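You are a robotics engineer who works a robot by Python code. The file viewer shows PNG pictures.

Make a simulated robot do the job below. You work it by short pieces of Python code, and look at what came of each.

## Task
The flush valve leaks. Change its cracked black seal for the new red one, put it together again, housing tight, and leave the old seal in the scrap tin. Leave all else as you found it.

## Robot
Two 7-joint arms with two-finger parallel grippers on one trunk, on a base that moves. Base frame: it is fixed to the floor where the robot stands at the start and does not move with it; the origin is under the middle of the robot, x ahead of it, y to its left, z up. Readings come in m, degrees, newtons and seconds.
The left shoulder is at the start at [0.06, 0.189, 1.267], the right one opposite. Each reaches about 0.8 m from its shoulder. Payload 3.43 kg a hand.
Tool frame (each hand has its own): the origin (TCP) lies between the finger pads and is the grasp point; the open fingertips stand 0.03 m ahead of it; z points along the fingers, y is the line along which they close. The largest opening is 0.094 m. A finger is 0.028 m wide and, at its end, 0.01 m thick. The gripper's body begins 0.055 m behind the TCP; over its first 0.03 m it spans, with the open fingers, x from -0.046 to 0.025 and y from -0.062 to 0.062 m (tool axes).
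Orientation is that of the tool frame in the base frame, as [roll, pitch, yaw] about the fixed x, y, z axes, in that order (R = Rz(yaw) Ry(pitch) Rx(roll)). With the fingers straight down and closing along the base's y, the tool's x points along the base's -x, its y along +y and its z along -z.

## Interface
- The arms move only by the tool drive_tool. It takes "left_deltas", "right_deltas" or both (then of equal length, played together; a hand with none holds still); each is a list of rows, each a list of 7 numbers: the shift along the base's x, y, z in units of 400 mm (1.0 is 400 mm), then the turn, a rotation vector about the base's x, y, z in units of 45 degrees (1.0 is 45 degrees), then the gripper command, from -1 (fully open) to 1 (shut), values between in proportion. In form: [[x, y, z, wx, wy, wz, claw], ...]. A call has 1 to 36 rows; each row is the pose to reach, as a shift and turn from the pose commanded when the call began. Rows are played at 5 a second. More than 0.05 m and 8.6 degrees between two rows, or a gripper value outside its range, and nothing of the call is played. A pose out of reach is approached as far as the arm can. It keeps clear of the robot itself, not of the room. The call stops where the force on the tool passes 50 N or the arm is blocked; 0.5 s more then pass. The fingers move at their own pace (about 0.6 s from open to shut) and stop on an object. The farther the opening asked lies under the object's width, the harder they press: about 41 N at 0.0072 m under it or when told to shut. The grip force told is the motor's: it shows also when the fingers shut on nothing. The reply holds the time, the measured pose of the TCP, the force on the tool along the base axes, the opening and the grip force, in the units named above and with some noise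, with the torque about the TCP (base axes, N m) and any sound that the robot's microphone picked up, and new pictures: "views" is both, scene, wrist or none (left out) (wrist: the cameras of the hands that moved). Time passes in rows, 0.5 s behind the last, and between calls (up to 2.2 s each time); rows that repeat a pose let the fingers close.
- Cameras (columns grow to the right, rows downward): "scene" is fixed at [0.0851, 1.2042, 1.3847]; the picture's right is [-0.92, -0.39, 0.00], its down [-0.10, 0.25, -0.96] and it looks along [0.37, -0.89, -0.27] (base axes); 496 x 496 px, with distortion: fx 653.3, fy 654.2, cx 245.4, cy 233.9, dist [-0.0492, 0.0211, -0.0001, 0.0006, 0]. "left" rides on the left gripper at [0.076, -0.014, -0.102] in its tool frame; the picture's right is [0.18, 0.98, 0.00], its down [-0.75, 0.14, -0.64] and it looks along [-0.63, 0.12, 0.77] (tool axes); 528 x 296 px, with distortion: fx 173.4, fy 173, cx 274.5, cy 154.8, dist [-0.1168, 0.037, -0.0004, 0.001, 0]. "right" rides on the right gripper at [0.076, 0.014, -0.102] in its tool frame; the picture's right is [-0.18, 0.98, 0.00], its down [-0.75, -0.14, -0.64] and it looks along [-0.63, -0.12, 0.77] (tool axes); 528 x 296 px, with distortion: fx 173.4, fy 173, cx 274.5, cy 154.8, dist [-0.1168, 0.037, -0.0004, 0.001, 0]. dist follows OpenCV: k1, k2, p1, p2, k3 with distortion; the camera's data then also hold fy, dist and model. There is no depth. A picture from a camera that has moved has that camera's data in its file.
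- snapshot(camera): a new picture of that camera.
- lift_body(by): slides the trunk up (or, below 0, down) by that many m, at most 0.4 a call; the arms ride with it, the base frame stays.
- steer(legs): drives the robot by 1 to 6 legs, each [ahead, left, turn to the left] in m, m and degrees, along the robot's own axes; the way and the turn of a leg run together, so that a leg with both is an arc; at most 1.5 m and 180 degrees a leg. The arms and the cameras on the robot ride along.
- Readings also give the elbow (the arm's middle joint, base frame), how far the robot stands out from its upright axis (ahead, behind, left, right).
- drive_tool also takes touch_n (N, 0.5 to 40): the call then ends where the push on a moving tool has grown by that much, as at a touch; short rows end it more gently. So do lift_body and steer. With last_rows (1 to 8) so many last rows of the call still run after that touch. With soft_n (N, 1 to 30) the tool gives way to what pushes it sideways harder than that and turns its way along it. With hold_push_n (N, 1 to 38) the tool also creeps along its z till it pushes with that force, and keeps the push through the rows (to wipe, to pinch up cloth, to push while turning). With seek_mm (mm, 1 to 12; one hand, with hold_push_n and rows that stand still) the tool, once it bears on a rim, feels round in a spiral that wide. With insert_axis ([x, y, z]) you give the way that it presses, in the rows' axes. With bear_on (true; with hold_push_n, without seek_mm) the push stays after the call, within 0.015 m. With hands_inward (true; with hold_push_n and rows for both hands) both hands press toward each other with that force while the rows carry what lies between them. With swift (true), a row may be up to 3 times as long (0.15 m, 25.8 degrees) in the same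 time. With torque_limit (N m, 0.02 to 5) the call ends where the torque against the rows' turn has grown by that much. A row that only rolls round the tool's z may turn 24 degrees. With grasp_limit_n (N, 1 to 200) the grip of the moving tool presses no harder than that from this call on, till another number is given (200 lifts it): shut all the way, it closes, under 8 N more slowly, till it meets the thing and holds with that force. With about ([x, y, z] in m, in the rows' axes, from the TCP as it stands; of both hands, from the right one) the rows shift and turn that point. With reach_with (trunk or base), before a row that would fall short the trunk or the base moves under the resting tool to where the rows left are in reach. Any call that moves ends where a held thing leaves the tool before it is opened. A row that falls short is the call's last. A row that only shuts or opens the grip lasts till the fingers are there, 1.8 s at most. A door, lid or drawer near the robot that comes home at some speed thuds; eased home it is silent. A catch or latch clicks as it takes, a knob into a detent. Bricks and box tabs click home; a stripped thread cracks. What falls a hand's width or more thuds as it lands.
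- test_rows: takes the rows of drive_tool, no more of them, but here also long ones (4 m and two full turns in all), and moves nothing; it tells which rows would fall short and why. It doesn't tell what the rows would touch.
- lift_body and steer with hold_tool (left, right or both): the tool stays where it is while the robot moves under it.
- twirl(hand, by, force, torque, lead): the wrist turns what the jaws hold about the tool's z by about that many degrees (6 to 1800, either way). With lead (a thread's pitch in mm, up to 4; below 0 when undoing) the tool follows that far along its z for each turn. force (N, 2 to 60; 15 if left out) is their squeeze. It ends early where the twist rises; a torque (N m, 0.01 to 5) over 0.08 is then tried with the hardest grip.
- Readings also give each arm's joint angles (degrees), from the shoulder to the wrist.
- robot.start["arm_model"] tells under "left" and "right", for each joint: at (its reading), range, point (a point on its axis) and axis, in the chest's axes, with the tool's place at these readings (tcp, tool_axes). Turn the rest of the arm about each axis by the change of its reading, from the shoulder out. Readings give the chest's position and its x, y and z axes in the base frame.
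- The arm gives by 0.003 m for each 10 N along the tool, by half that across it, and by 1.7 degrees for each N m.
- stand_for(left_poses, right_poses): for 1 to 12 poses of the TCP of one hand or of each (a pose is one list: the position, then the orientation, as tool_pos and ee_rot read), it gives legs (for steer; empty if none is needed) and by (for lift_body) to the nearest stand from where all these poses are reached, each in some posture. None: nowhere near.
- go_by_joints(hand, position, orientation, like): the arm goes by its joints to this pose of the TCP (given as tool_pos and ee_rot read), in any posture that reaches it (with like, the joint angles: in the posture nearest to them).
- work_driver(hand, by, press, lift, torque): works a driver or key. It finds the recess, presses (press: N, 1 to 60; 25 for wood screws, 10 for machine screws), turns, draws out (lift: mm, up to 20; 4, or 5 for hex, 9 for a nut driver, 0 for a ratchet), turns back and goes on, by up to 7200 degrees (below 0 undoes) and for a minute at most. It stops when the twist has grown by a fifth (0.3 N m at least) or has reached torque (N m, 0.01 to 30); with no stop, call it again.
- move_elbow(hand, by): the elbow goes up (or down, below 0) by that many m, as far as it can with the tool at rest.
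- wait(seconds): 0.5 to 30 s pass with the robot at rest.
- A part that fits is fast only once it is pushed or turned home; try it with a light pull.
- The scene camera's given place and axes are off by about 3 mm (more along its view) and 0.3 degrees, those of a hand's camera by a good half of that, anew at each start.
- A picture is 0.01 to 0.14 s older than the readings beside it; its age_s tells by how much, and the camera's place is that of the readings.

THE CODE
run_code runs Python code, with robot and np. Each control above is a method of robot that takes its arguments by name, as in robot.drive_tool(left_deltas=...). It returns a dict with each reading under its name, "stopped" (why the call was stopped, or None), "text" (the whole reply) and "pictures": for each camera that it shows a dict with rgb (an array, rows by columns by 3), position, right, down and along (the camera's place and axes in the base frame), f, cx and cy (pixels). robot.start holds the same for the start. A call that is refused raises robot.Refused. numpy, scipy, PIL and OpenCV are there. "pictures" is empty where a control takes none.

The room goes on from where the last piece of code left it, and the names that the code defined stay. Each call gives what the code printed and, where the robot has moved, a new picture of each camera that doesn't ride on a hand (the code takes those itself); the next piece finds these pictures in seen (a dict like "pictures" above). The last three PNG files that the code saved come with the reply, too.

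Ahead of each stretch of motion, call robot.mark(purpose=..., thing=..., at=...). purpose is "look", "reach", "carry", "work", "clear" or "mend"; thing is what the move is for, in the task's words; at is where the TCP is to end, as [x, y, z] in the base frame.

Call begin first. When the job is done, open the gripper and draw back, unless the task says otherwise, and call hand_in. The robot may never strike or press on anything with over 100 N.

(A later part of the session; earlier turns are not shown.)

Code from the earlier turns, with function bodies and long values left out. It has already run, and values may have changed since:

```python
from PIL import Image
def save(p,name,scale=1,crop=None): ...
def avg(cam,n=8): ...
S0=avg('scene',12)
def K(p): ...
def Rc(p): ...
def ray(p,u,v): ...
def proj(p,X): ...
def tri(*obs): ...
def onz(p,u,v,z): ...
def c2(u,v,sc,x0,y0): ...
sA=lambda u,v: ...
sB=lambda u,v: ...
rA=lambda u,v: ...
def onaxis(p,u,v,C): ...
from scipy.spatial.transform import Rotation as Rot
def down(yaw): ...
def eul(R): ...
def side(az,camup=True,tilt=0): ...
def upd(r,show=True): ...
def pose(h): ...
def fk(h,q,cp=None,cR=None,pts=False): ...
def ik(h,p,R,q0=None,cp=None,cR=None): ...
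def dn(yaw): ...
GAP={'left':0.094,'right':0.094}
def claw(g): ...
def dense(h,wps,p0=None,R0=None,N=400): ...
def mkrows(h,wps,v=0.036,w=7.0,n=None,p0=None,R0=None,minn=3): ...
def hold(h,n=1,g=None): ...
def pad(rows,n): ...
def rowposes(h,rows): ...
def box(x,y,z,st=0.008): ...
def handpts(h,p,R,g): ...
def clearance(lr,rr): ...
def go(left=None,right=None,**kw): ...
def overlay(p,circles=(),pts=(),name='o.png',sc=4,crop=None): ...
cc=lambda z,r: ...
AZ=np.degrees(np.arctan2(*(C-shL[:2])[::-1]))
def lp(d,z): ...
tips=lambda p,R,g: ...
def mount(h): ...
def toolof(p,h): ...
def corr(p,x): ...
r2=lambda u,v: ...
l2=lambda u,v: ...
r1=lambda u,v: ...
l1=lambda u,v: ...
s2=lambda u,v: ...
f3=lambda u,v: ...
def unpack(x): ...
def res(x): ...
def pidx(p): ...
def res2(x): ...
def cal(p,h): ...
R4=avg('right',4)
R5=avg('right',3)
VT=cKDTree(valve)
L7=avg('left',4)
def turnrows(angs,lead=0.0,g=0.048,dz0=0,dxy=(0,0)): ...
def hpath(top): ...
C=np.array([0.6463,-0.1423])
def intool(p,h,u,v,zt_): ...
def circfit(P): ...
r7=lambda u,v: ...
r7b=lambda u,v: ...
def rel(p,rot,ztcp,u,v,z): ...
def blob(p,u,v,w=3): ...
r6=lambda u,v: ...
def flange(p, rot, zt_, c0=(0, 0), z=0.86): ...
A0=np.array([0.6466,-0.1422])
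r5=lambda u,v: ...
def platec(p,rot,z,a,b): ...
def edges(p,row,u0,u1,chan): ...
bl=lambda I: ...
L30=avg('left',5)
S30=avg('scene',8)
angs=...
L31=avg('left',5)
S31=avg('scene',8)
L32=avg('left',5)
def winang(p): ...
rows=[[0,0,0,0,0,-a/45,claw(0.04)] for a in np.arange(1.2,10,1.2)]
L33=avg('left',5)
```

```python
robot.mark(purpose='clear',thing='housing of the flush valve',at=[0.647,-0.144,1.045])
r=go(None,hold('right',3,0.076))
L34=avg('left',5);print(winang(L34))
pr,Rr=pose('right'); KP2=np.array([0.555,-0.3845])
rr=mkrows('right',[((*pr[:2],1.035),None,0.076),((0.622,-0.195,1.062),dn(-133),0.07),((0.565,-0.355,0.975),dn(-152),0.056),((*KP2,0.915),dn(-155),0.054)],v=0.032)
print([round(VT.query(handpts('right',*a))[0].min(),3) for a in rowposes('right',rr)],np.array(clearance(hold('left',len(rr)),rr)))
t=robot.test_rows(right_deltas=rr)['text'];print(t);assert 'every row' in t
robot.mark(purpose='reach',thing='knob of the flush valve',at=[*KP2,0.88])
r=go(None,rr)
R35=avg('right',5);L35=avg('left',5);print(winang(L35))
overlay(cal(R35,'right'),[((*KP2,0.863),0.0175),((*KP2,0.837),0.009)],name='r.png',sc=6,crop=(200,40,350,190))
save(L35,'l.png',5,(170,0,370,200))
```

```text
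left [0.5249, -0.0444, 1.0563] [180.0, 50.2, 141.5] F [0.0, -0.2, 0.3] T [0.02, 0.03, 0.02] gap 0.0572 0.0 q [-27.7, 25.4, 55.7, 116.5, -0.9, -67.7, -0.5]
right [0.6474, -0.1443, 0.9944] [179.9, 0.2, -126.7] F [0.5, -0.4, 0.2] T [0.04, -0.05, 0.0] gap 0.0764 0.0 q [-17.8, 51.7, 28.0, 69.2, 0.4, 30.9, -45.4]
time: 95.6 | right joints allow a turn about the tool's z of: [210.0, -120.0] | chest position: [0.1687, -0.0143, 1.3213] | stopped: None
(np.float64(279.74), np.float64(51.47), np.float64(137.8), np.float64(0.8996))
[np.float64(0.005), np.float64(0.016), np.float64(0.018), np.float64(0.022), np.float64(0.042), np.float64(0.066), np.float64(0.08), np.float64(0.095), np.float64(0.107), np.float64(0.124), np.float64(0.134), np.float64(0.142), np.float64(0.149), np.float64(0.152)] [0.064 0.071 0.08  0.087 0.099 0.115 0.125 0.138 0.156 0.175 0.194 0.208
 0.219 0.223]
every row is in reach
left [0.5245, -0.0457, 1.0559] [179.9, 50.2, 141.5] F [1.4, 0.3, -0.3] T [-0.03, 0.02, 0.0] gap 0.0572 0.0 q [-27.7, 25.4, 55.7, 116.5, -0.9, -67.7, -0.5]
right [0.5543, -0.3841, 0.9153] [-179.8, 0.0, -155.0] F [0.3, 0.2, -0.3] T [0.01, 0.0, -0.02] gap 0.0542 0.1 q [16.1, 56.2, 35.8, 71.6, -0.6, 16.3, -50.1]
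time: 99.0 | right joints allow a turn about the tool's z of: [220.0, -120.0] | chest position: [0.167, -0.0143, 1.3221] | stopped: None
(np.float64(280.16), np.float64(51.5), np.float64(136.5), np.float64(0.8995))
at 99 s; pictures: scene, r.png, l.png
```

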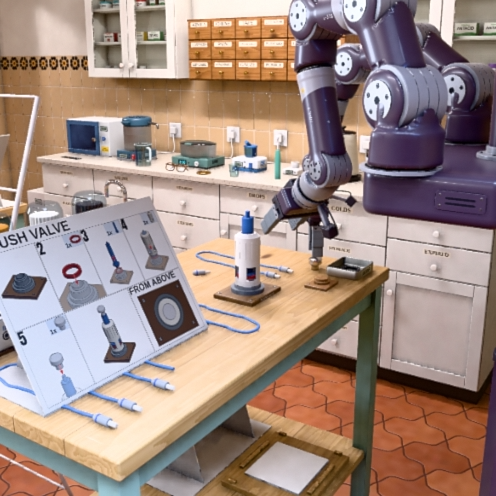

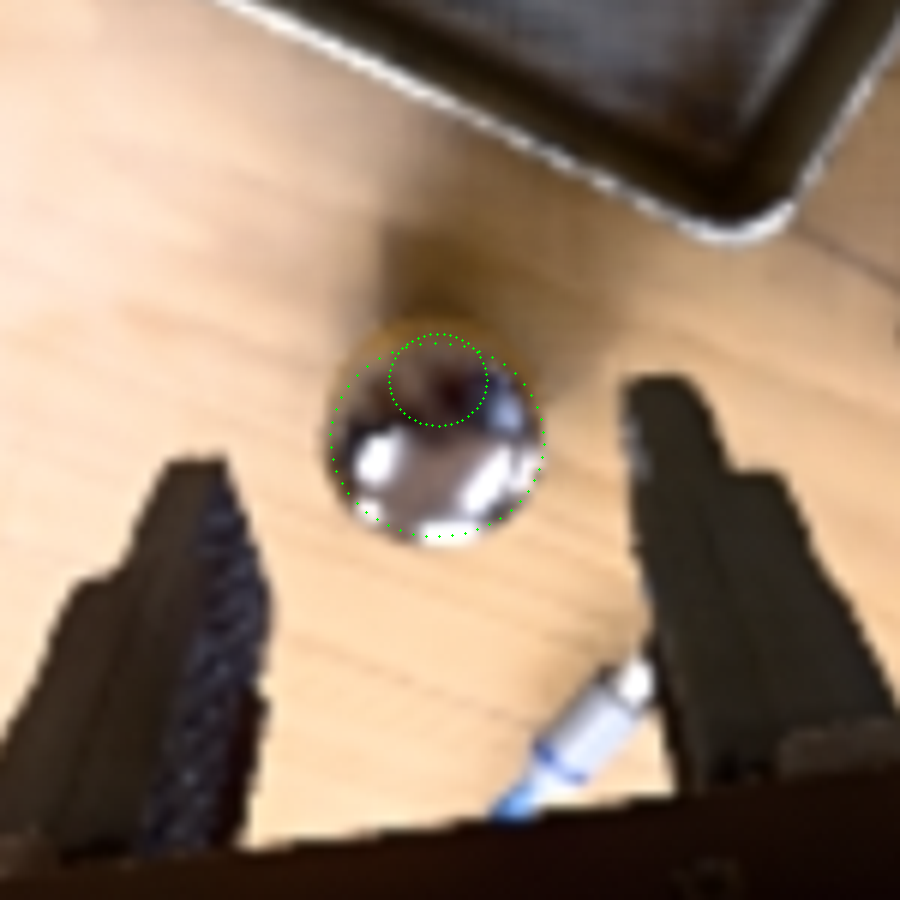

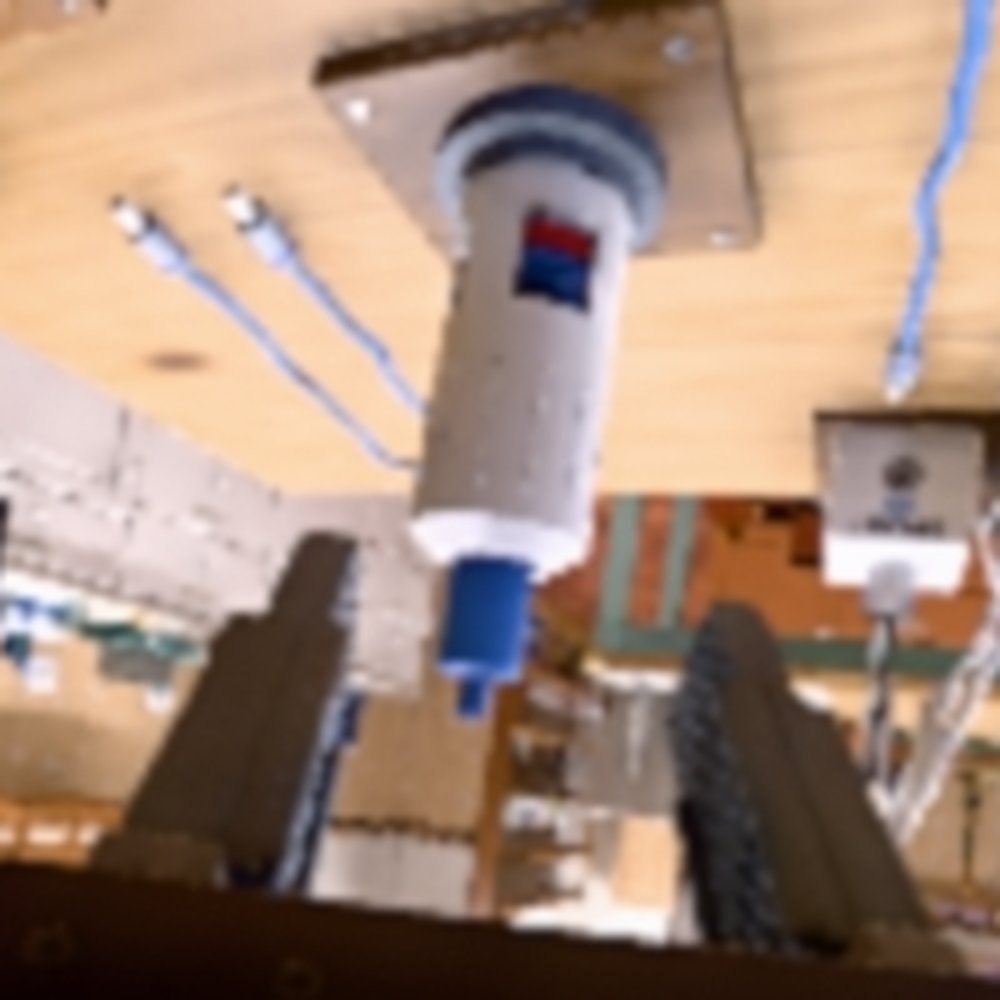

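```python
pr,Rr=pose('right')
rr=mkrows('right',[(pr+[0.0003,0,0.8802-pr[2]],None,0.05)],v=0.014)
rr+=[rr[-1][:6]+[claw(g)] for g in (0.04,0.033,0.024,0.024)]
r=go(None,rr)
R36=avg('right',5)
pr,Rr=pose('right');A1=np.array([0.6465,-0.1425])
rr=mkrows('right',[((*pr[:2],0.915),None,None),((0.58,-0.32,1.03),dn(-152),None),((0.63,-0.185,1.105),dn(-148),None),((*A1,1.098),dn(-146),None)],v=0.032)
print([p for p,R,g in rowposes('right',rr)],np.array(clearance(hold('left',len(rr)),rr)))
t=robot.test_rows(right_deltas=rr)['text'];print(t);assert 'every row' in t and 0.032<r['right_finger_gap']<0.036
robot.mark(purpose='carry',thing='knob of the flush valve',at=[*A1,1.072])
r=go(None,rr)
R37=avg('right',5);L37=avg('left',6);S37=avg('scene',10)
print(toolof(R37,'right')[0])
Image.fromarray(np.hstack([R5['rgb'][70:180,220:330],R37['rgb'][70:180,220:330]])).resize((1540,770),Image.BICUBIC).save('r.png')
save(L37,'l.png',12,(230,105,300,180));save(S37,'s.png',16,(222,180,274,235))
```

```text
left [0.5246, -0.0458, 1.0559] [179.9, 50.2, 141.5] F [1.0, -0.5, 0.3] T [0.0, -0.01, 0.01] gap 0.0572 0.0 q [-27.7, 25.4, 55.7, 116.5, -0.9, -67.7, -0.5]
right [0.554, -0.3853, 0.88] [179.9, -0.2, -155.0] F [0.1, 1.1, 0.4] T [0.0, 0.01, 0.01] gap 0.0339 36.5 q [16.1, 63.3, 34.7, 66.2, -0.2, 16.0, -50.6]
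time: 101.9 | right joints allow a turn about the tool's z of: [220.0, -120.0] | chest position: [0.1671, -0.0144, 1.3221] | stopped: None
[array([ 0.554 , -0.3853,  0.8878]), array([ 0.554 , -0.3853,  0.9104]), array([ 0.5556, -0.3814,  0.9395]), array([ 0.5602, -0.3699,  0.9663]), array([ 0.5665, -0.3542,  0.9907]), array([ 0.5737, -0.3361,  1.013 ]), array([ 0.5814, -0.3163,  1.0336]), array([ 0.5894, -0.2951,  1.0527]), array([ 0.5977, -0.2726,  1.0701]), array([ 0.6064, -0.2488,  1.0853]), array([ 0.6157, -0.2233,  1.0972]), array([ 0.6257, -0.1964,  1.1042]), array([ 0.6362, -0.1688,  1.1039]), array([ 0.644 , -0.1488,  1.0998]), array([ 0.6465, -0.1425,  1.098 ])] [0.223 0.223 0.214 0.203 0.189 0.175 0.163 0.155 0.148 0.144 0.132 0.118
 0.108 0.102 0.101]
every row is in reach
left [0.5255, -0.0452, 1.0566] [180.0, 50.2, 141.5] F [0.0, 0.8, -0.7] T [-0.01, 0.0, 0.02] gap 0.0572 0.1 q [-27.7, 25.4, 55.7, 116.5, -0.9, -67.7, -0.5]
right [0.6466, -0.1399, 1.0981] [-179.6, 0.4, -146.1] F [-0.5, 0.8, -0.6] T [-0.03, 0.01, 0.03] gap 0.0339 36.6 q [-18.5, 37.4, 25.9, 76.5, -0.4, 39.6, -24.8]
time: 105.3 | right joints allow a turn about the tool's z of: [190.0, -140.0] | chest position: [0.1662, -0.0137, 1.3219] | stopped: None
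[ 0.6447 -0.1409  1.0995]
at 105 s; pictures: scene, r.png, l.png, s.png
```

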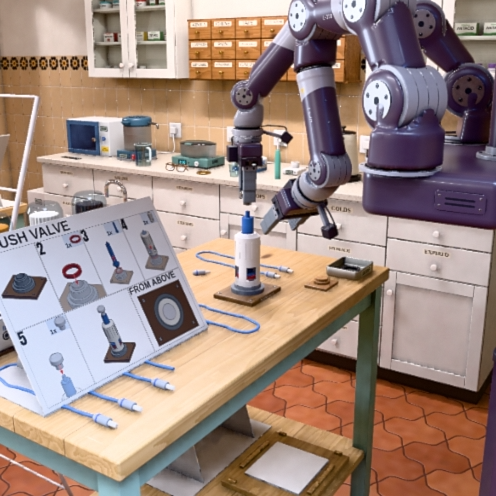

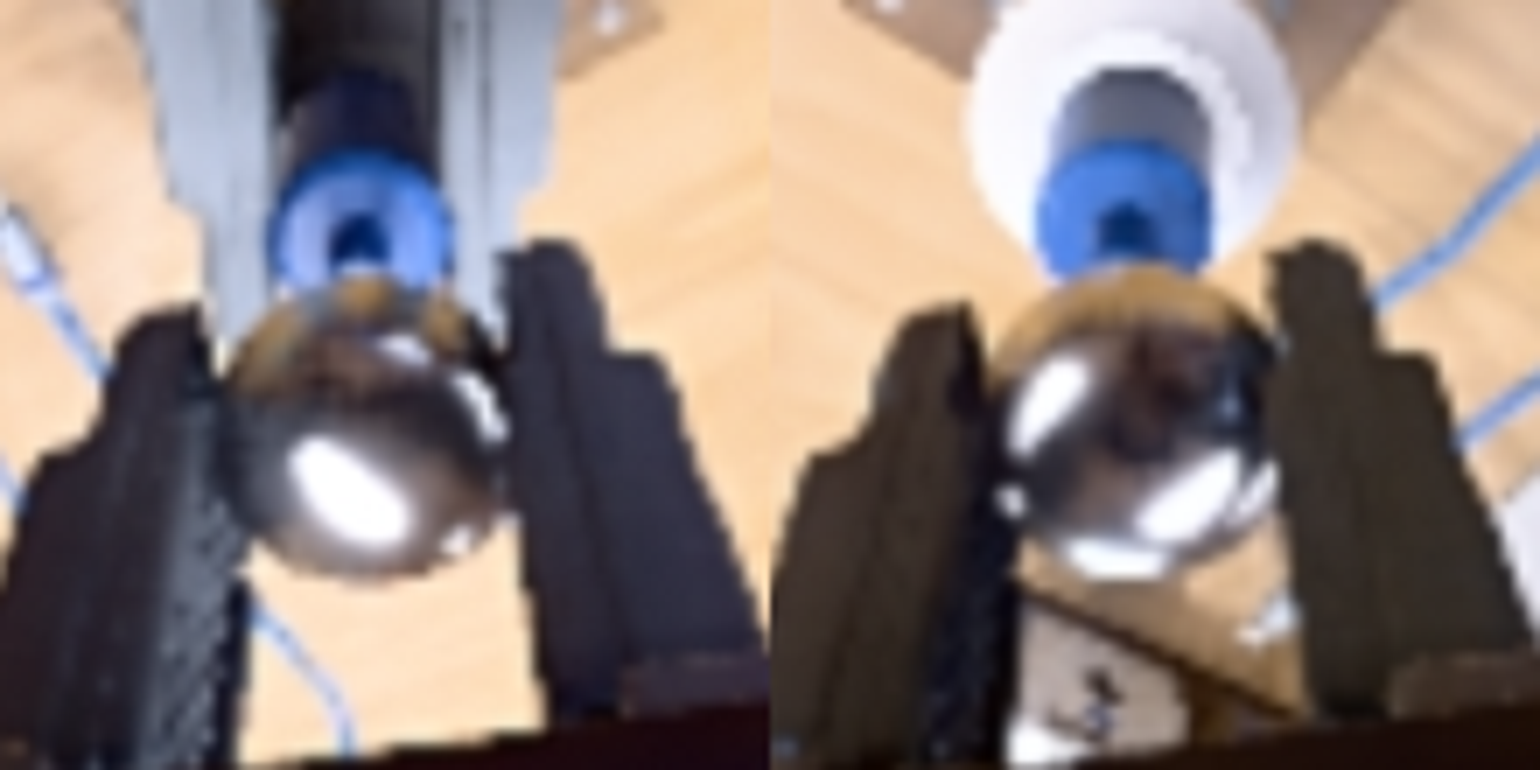

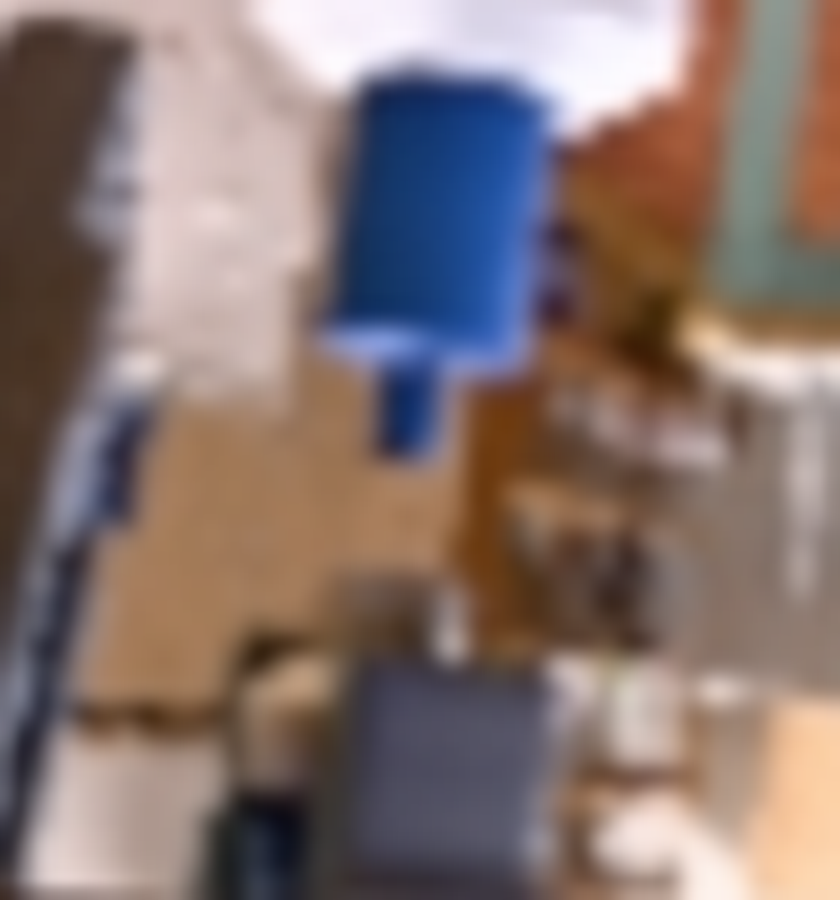

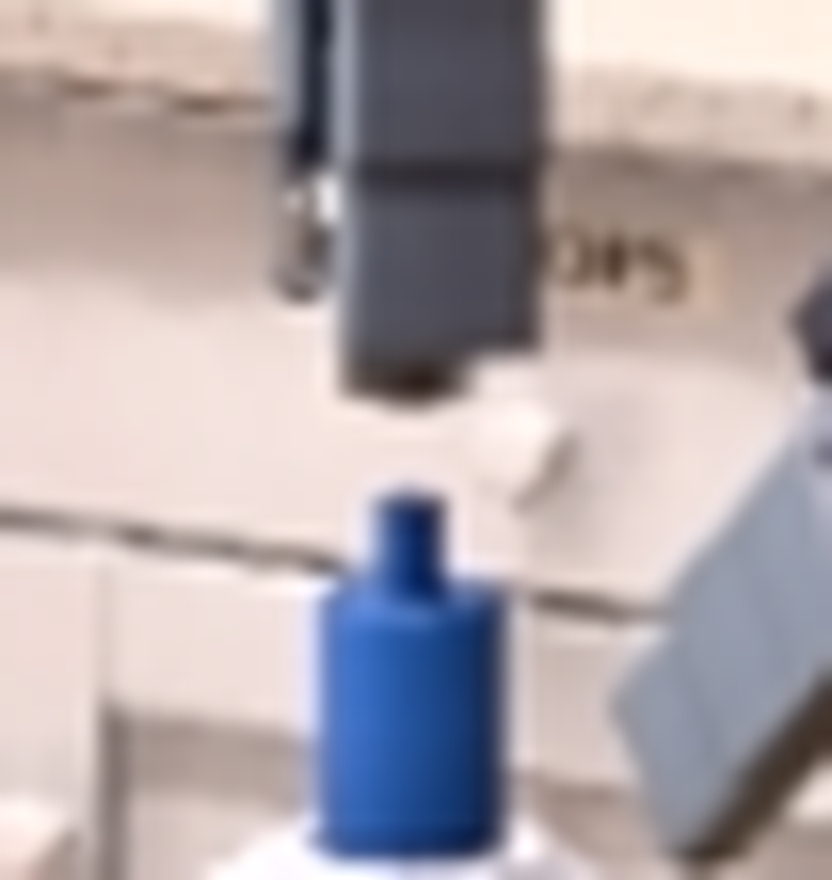

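```python
pr,Rr=pose('right')
w=np.degrees(Rot.from_matrix(dn(-146.1)@Rr.T).as_rotvec())*0.8
comp=-np.cross(np.radians(w),Rr[:,2]*0.042);print(w,comp)
dx,dy=-0.0005+comp[0],-0.0018+comp[1]
zs=(0.003,0.006,0.009,0.012,0.015,0.018,0.021,0.024,0.027,0.03)
rows=[[dx*k/.4,dy*k/.4,-z/.4,*(w*k/45),claw(0.024)] for z,k in zip(zs,[min(1,(i+1)/2) for i in range(len(zs))])]
r=go(None,rows,touch_n=4)
L38=avg('left',6);S38=avg('scene',10)
save(L38,'l.png',12,(230,105,300,180));save(S38,'s.png',16,(222,180,274,235))
```

```text
[0.0871 0.4441 0.0011] [ 0.0003 -0.0001  0.    ]
left [0.5255, -0.0452, 1.0566] [180.0, 50.2, 141.5] F [0.2, -0.2, -0.4] T [-0.03, -0.02, 0.03] gap 0.0572 0.2 q [-27.7, 25.3, 55.7, 116.5, -0.9, -67.7, -0.5]
right [0.6465, -0.1427, 1.0812] [179.8, 0.0, -146.0] F [0.2, 1.4, -1.1] T [0.02, -0.03, -0.02] gap 0.0339 36.2 q [-17.9, 39.8, 26.2, 75.2, 0.3, 38.7, -25.9]
time: 107.4 | right joints allow a turn about the tool's z of: [190.0, -140.0] | chest position: [0.1662, -0.0136, 1.3219] | stopped in row 8 (right hand): the force on the tool changed by as much as was asked; the commanded pose now lies on the row's line, as far along as the tool got | stopped: stopped in row 8 (right hand): the force on the tool changed by as much as was asked; the commanded pose now lies on the row's line, as far along as the tool got
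at 107 s; pictures: scene, l.png, s.png
```

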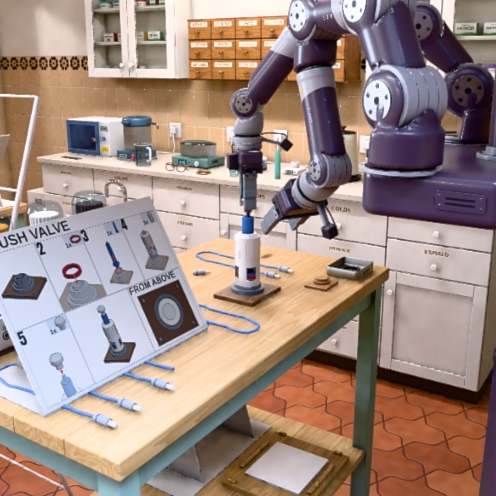

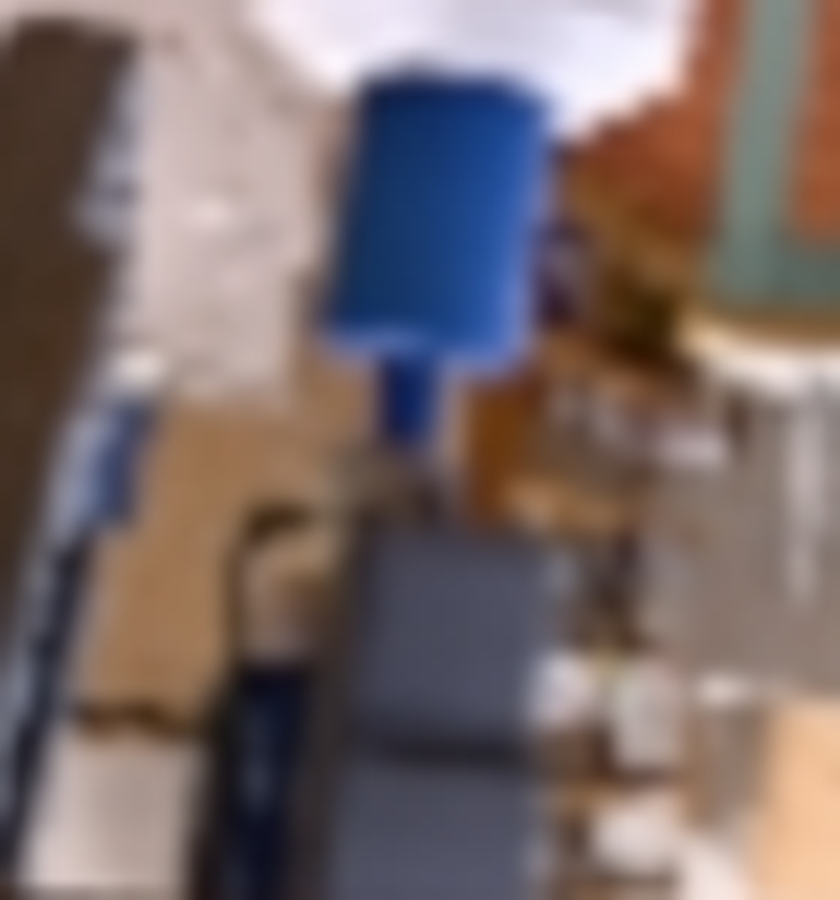

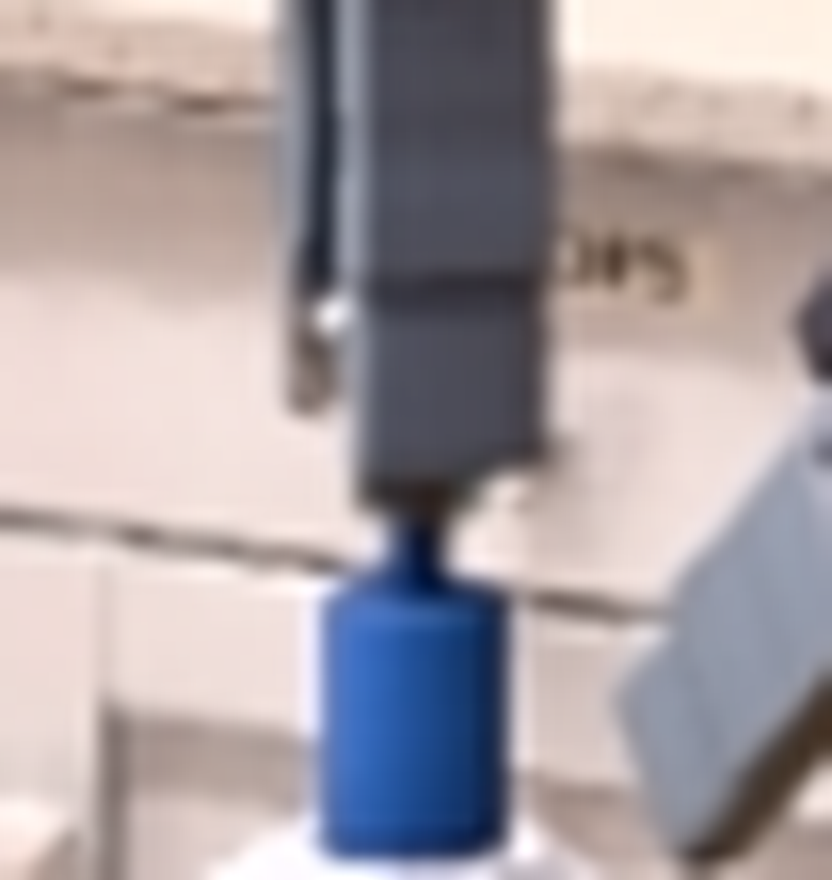

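```python
robot.mark(purpose='work',thing='knob of the flush valve',at=[*A1,1.072])
rows=[[0,0,-z/.4,0,0,0,claw(0.022)] for z in np.arange(0.002,0.0201,0.002)]
r=go(None,rows,touch_n=25)
L39=avg('left',6);S39=avg('scene',10);R39=avg('right',4)
save(L39,'l.png',12,(230,105,300,180));save(S39,'s.png',16,(222,180,274,235))
Image.fromarray(np.hstack([R4['rgb'][70:180,220:330],R39['rgb'][70:180,220:330]])).resize((1540,770),Image.BICUBIC).save('r.png')
```

```text
left [0.5234, -0.0435, 1.0564] [179.9, 50.3, 141.4] F [-0.4, 0.2, -0.1] T [0.02, 0.03, 0.02] gap 0.0572 0.1 q [-27.6, 25.5, 55.7, 116.3, -1.0, -67.6, -0.5]
right [0.6474, -0.143, 1.0719] [179.8, 0.3, -146.0] F [-2.4, 1.2, 22.6] T [0.04, 0.14, 0.0] gap 0.0339 36.7 q [-17.9, 41.9, 26.3, 73.8, 0.4, 37.9, -26.0]
time: 109.6 | right joints allow a turn about the tool's z of: [190.0, -140.0] | chest position: [0.1651, -0.0132, 1.323] | heard: snap | stopped: None
at 110 s; pictures: scene, l.png, s.png, r.png
```

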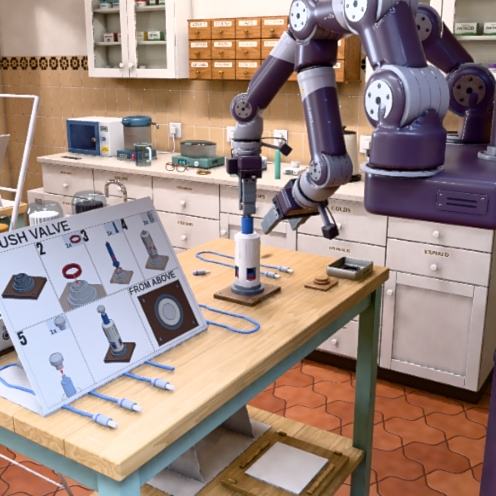

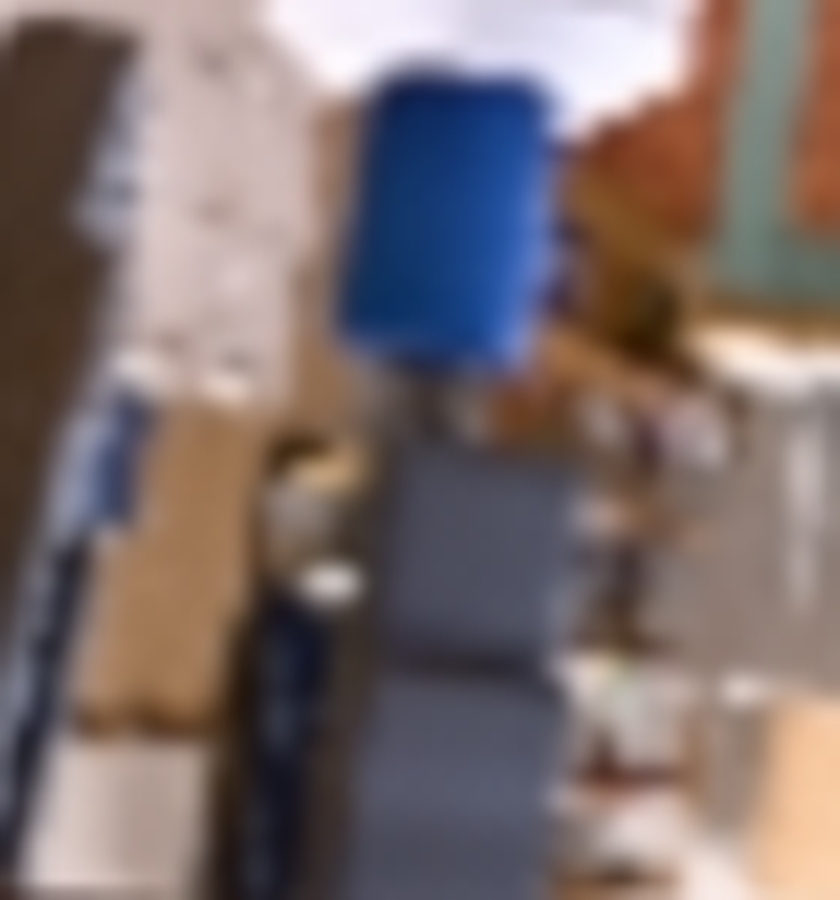

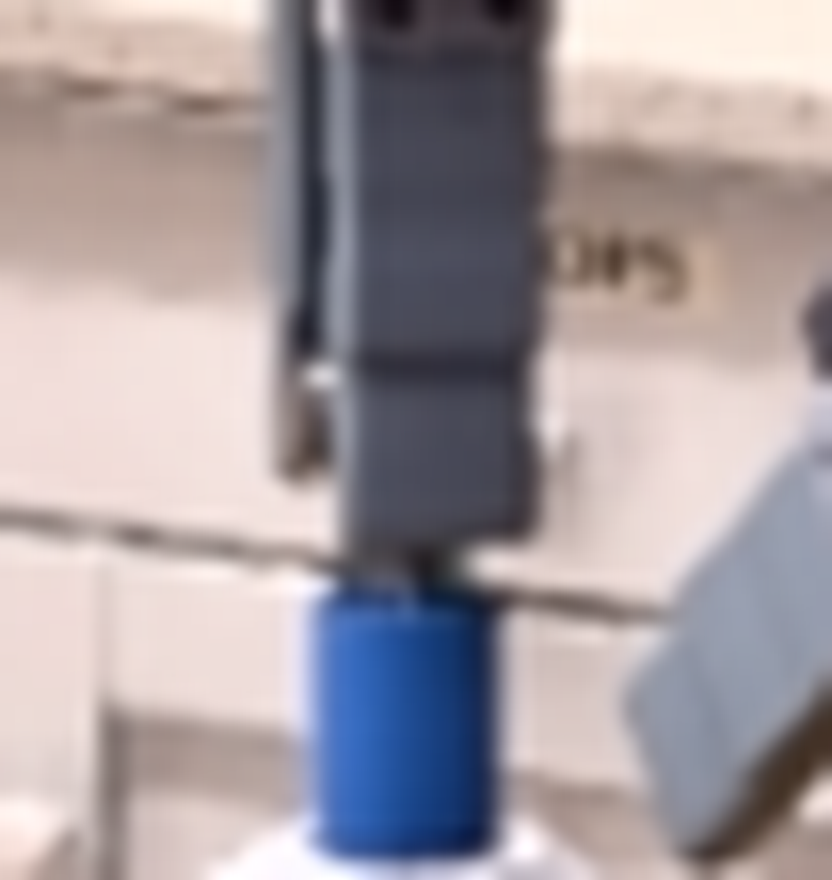

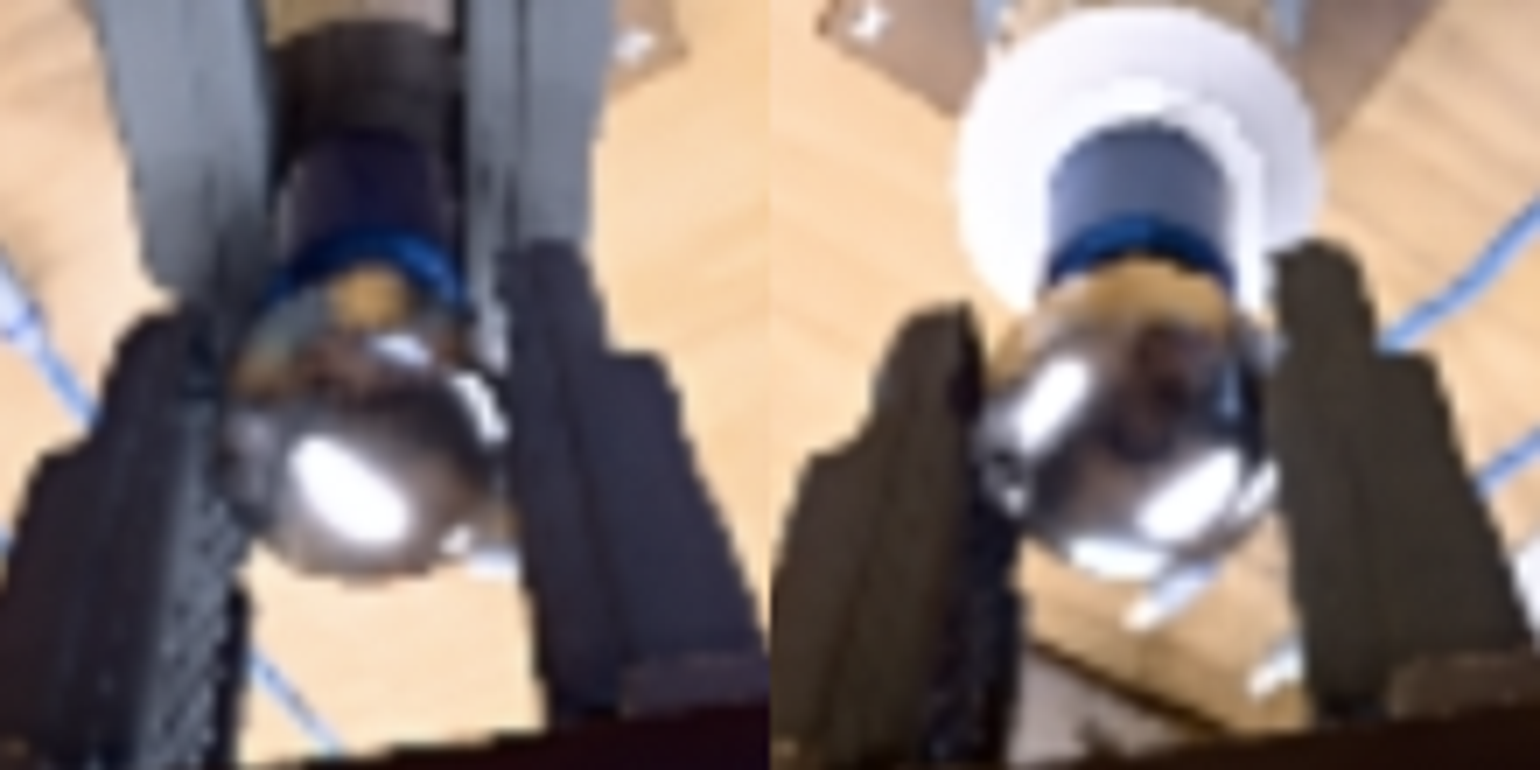

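```python
robot.mark(purpose='work',thing='knob of the flush valve',at=[*A1,1.078])
r=go(None,[[0,0,z/.4,0,0,0,claw(0.022)] for z in (0.004,0.009,0.014,0.017)])
L40=avg('left',6);S40=avg('scene',10)
Image.fromarray(np.hstack([L39['rgb'][0:170,230:330],L40['rgb'][0:170,230:330]])).resize((1200,1020),Image.BICUBIC).save('l.png')
Image.fromarray(np.hstack([S39['rgb'][190:300,220:280],S40['rgb'][190:300,220:280]])).resize((960,880),Image.BICUBIC).save('s.png')
```

```text
left [0.525, -0.0461, 1.0562] [179.9, 50.1, 141.5] F [-0.6, 0.1, -0.6] T [-0.03, 0.0, 0.0] gap 0.0572 0.0 q [-27.7, 25.3, 55.7, 116.5, -0.9, -67.7, -0.5]
right [0.6477, -0.1428, 1.078] [179.8, 0.1, -146.0] F [0.1, -0.4, -0.3] T [-0.01, -0.07, 0.01] gap 0.0339 36.4 q [-18.0, 40.2, 26.4, 75.0, 0.3, 38.3, -25.8]
time: 110.9 | right joints allow a turn about the tool's z of: [190.0, -140.0] | chest position: [0.1662, -0.0134, 1.3224] | stopped: None
at 111 s; pictures: scene, l.png, s.png
```

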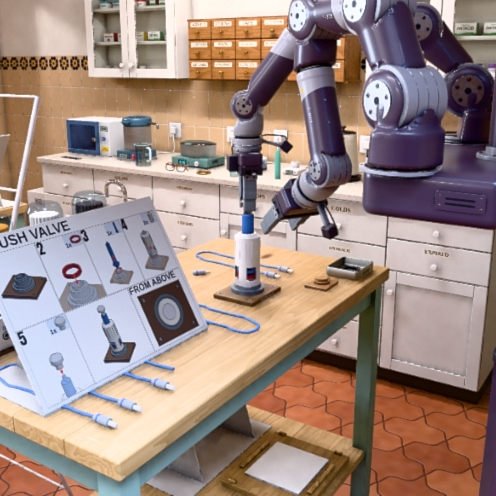

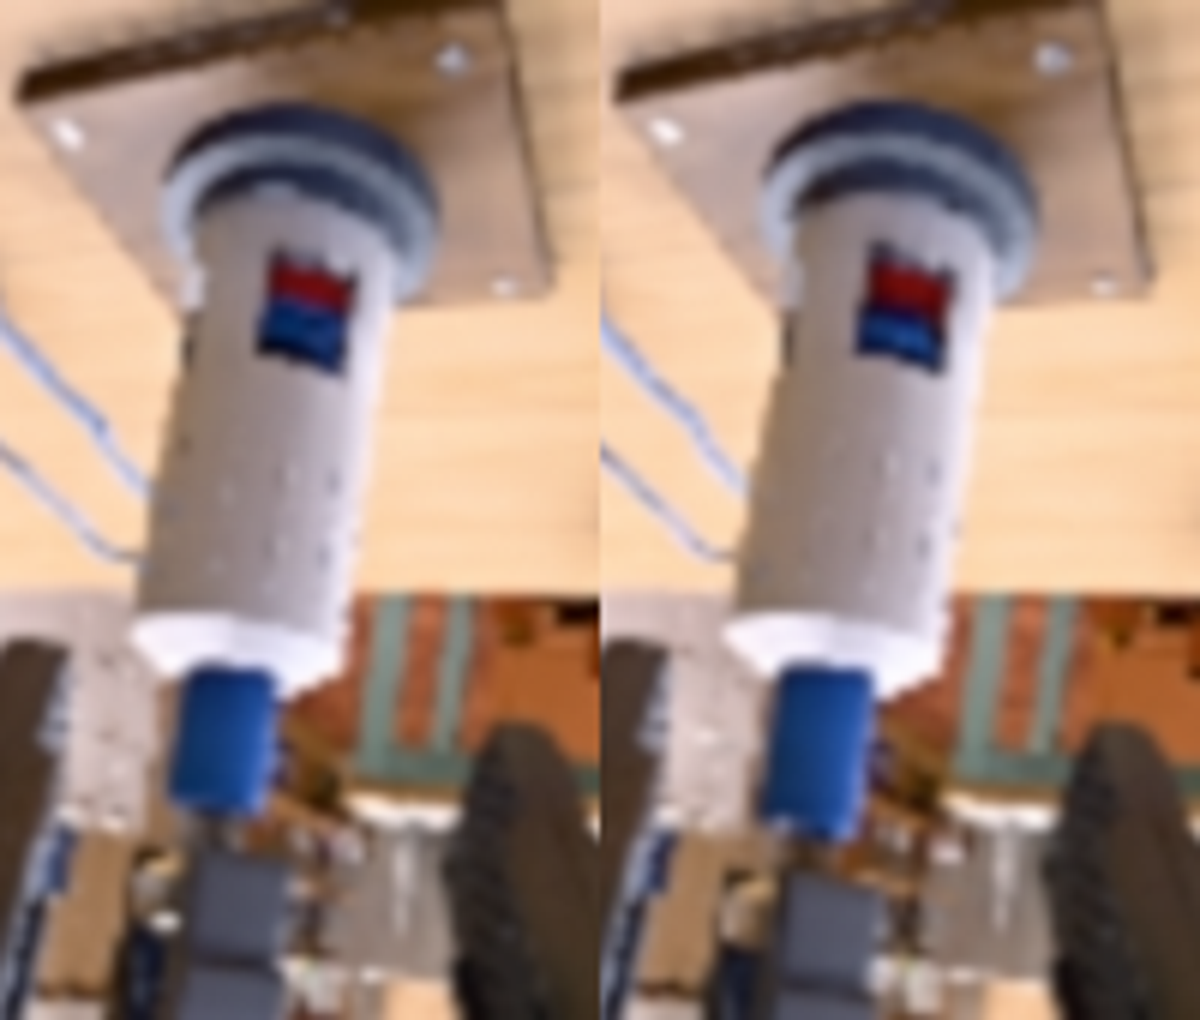

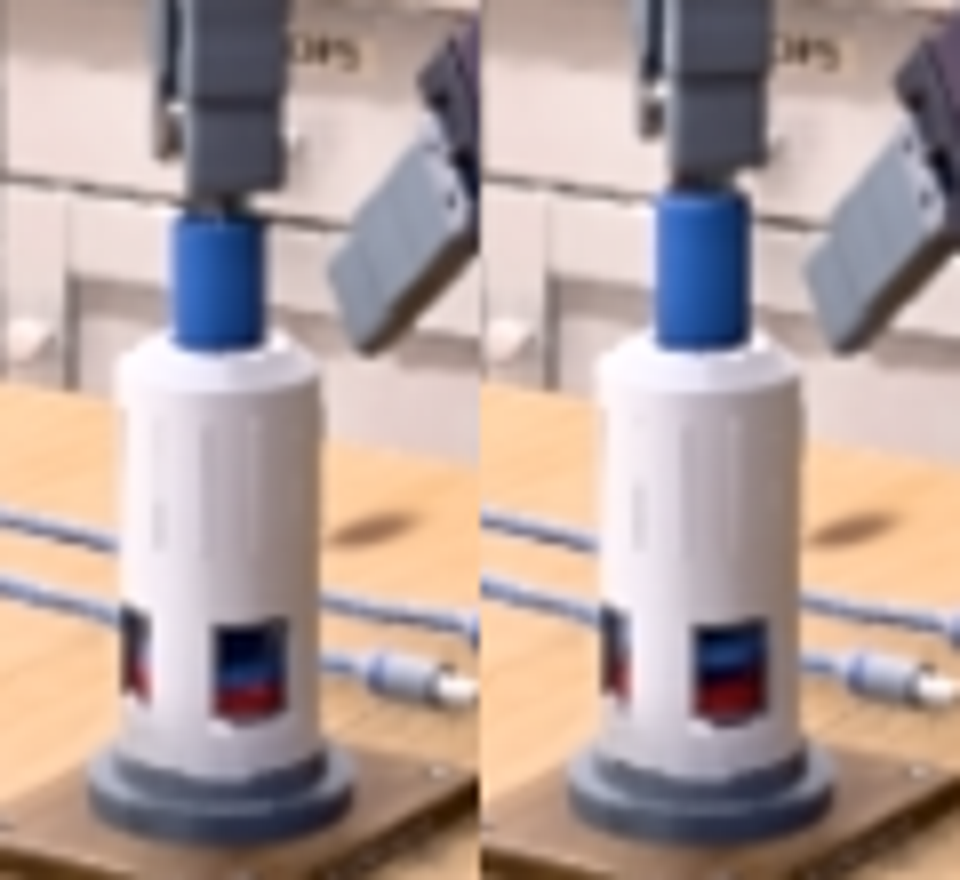

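```python
r=go(None,[[-0.0005/.4,0,-z/.4,0,0,0,claw(0.022)] for z in (0.002,0.004,0.006,0.008)],touch_n=2.5)
pr,Rr=pose('right');pl,Rl=pose('left')
robot.mark(purpose='clear',thing='flush valve',at=[0.55,-0.26,1.19])
rr=hold('right',3,0.06);GAP['right']=0.06
rr+=mkrows('right',[((*pr[:2],1.115),None,0.07),((0.55,-0.26,1.19),dn(-160),0.094)],v=0.03)
lr=hold('left',3)+mkrows('left',[(lp(0.19,1.14),side(AZ,False,50),0.094)],n=len(rr)-3)
t=robot.test_rows(left_deltas=lr,right_deltas=rr)['text'];print(t);assert 'every row' in t
r=go(lr,rr)
S41=avg('scene',10);R41=avg('right',4)
Image.fromarray(np.vstack([S0['rgb'][190:345,180:400],S41['rgb'][190:345,180:400]])).resize((990,1395),Image.BICUBIC).save('s.png')
save(R41,'r.png',2)
Image.fromarray(np.hstack([S0['rgb'][190:300,220:280],S41['rgb'][190:300,220:280]])).resize((960,880),Image.BICUBIC).save('s2.png')
```

```text
left [0.5251, -0.0462, 1.056] [179.9, 50.1, 141.5] F [-0.2, -0.3, 0.7] T [0.01, 0.02, -0.03] gap 0.0572 0.0 q [-27.7, 25.4, 55.7, 116.5, -0.9, -67.7, -0.5]
right [0.6472, -0.1431, 1.0728] [179.7, 0.0, -146.0] F [-0.8, 0.4, 0.1] T [0.03, -0.02, 0.01] gap 0.0339 36.6 q [-17.9, 41.0, 26.6, 74.6, 0.4, 37.7, -26.0]
time: 112.4 | right joints allow a turn about the tool's z of: [190.0, -140.0] | chest position: [0.1662, -0.0135, 1.3224] | stopped in row 4 (right hand): the force on the tool changed by as much as was asked; the commanded pose now lies on the row's line, as far along as the tool got | stopped: stopped in row 4 (right hand): the force on the tool changed by as much as was asked; the commanded pose now lies on the row's line, as far along as the tool got
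every row is in reach
left [0.4972, -0.0231, 1.1392] [180.0, 40.2, 141.2] F [-0.6, 0.1, -0.5] T [0.02, 0.01, 0.02] gap 0.0927 0.1 q [-27.2, 4.5, 40.5, 137.6, -1.8, -42.8, -0.1]
right [0.5495, -0.261, 1.1882] [-179.9, 0.0, -159.9] F [0.1, -0.5, 0.0] T [-0.01, 0.0, 0.01] gap 0.092 0.0 q [-1.6, 10.5, 29.1, 100.0, -0.2, 40.3, -27.9]
time: 115.7 | left joints allow a turn about the tool's z of: [170.0, -170.0] | right joints allow a turn about the tool's z of: [200.0, -140.0] | chest position: [0.1669, -0.0146, 1.3215] | stopped: None
at 116 s; pictures: scene, s.png, r.png, s2.png
```

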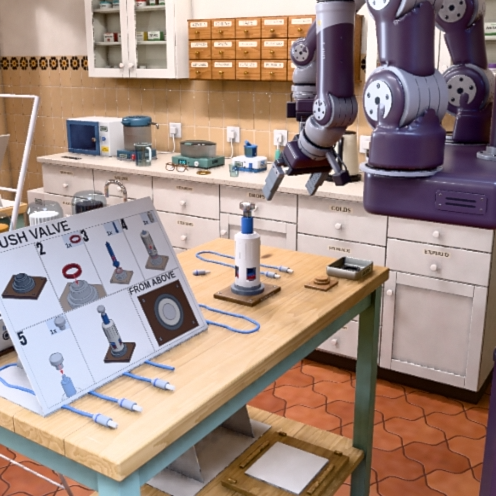

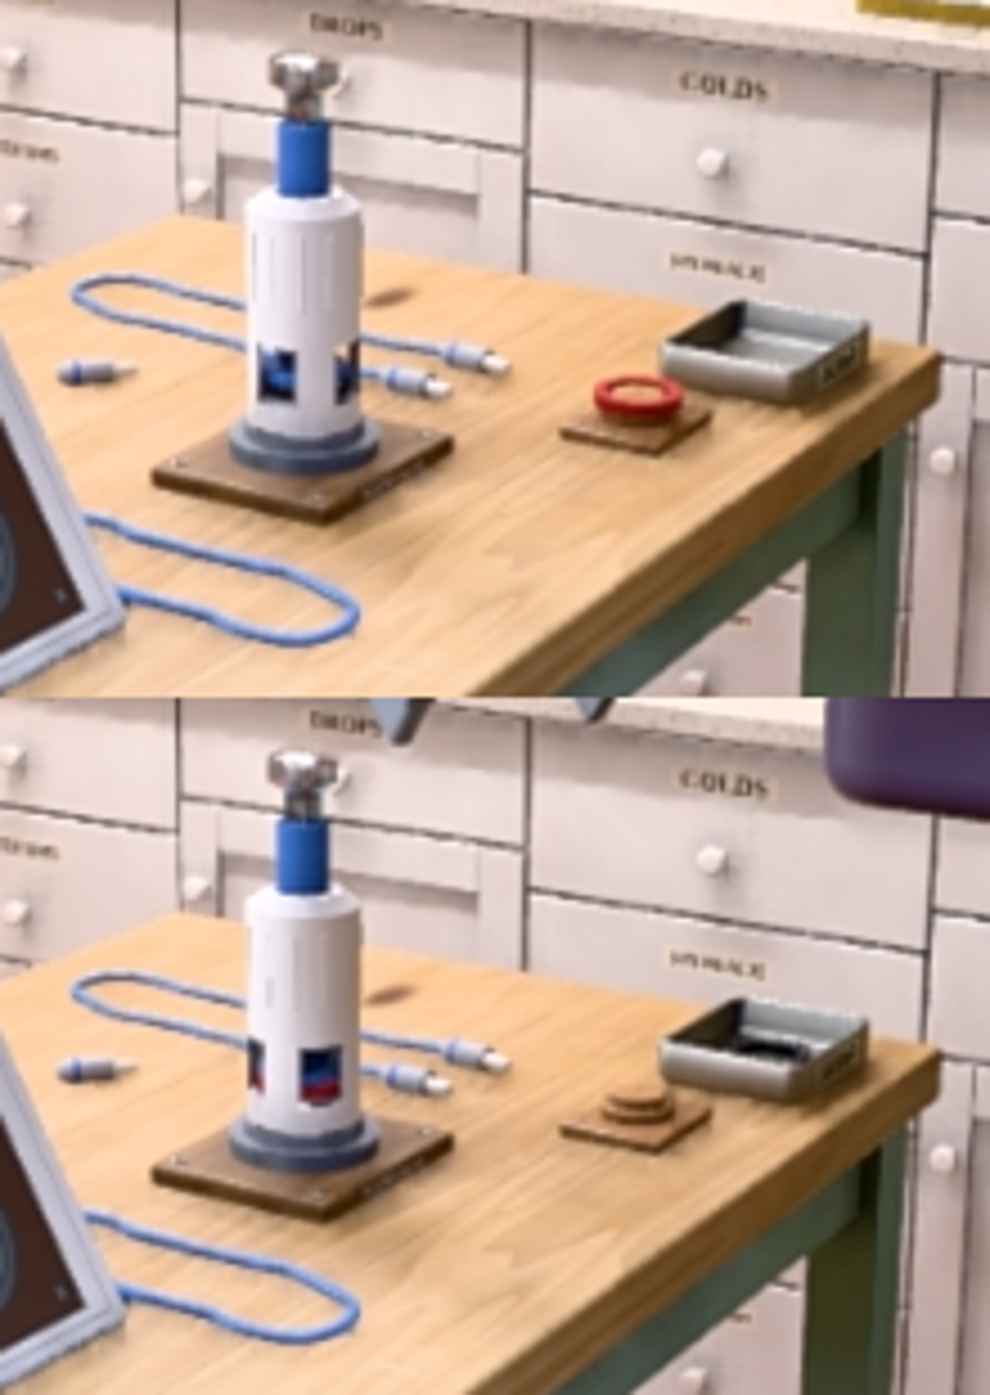

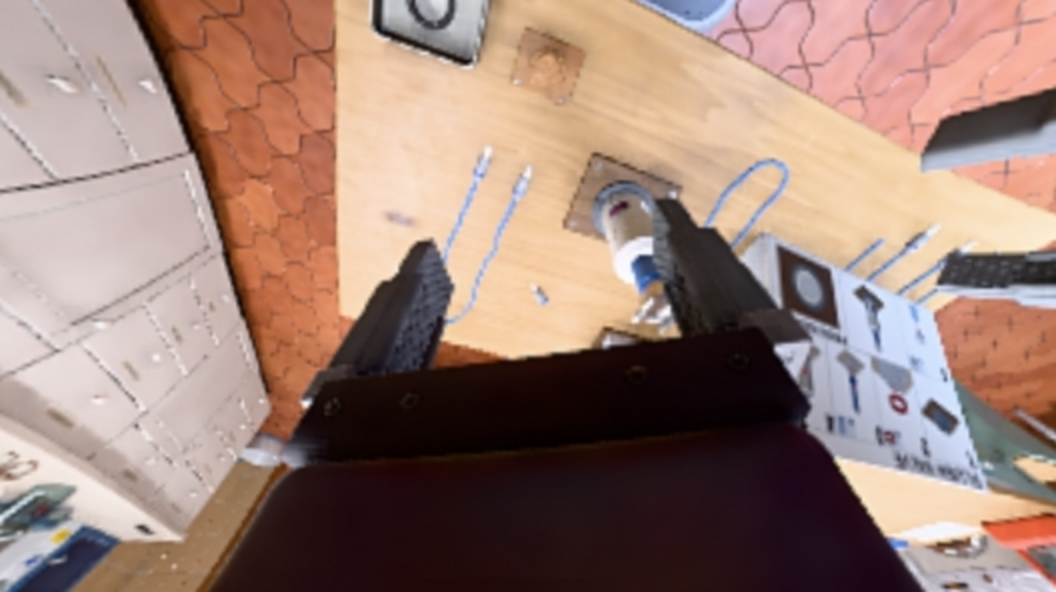

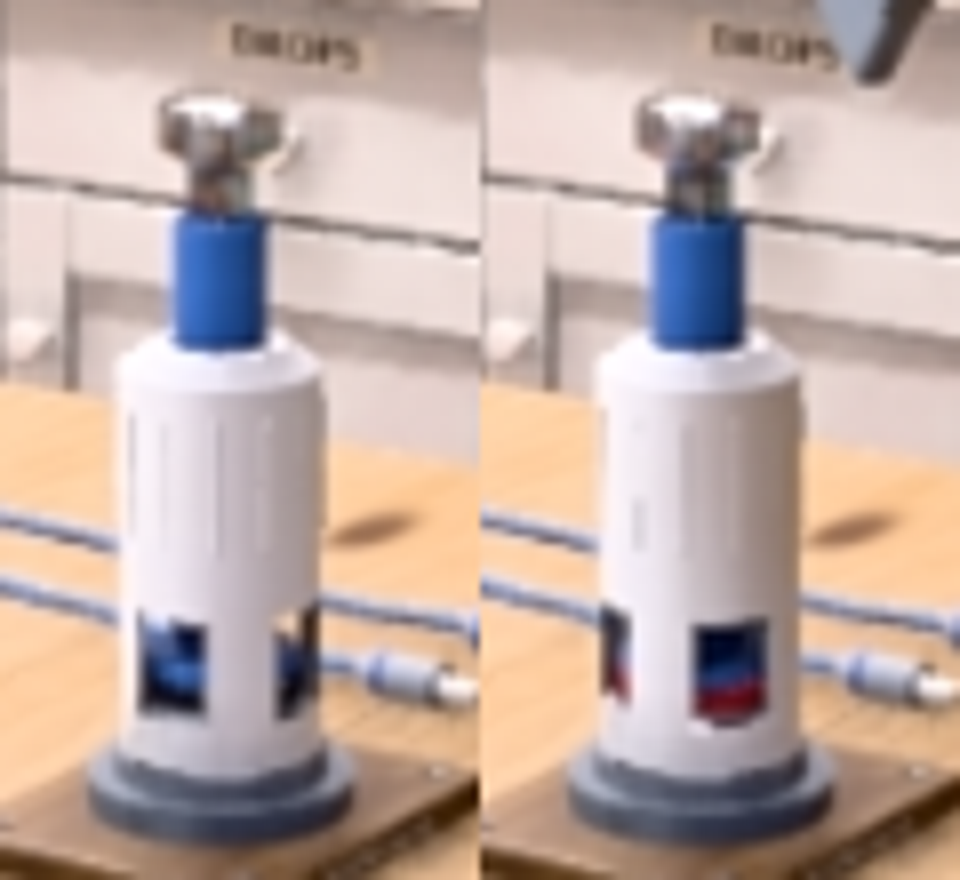

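Request:
hand_in()

```text
Handed in.
```

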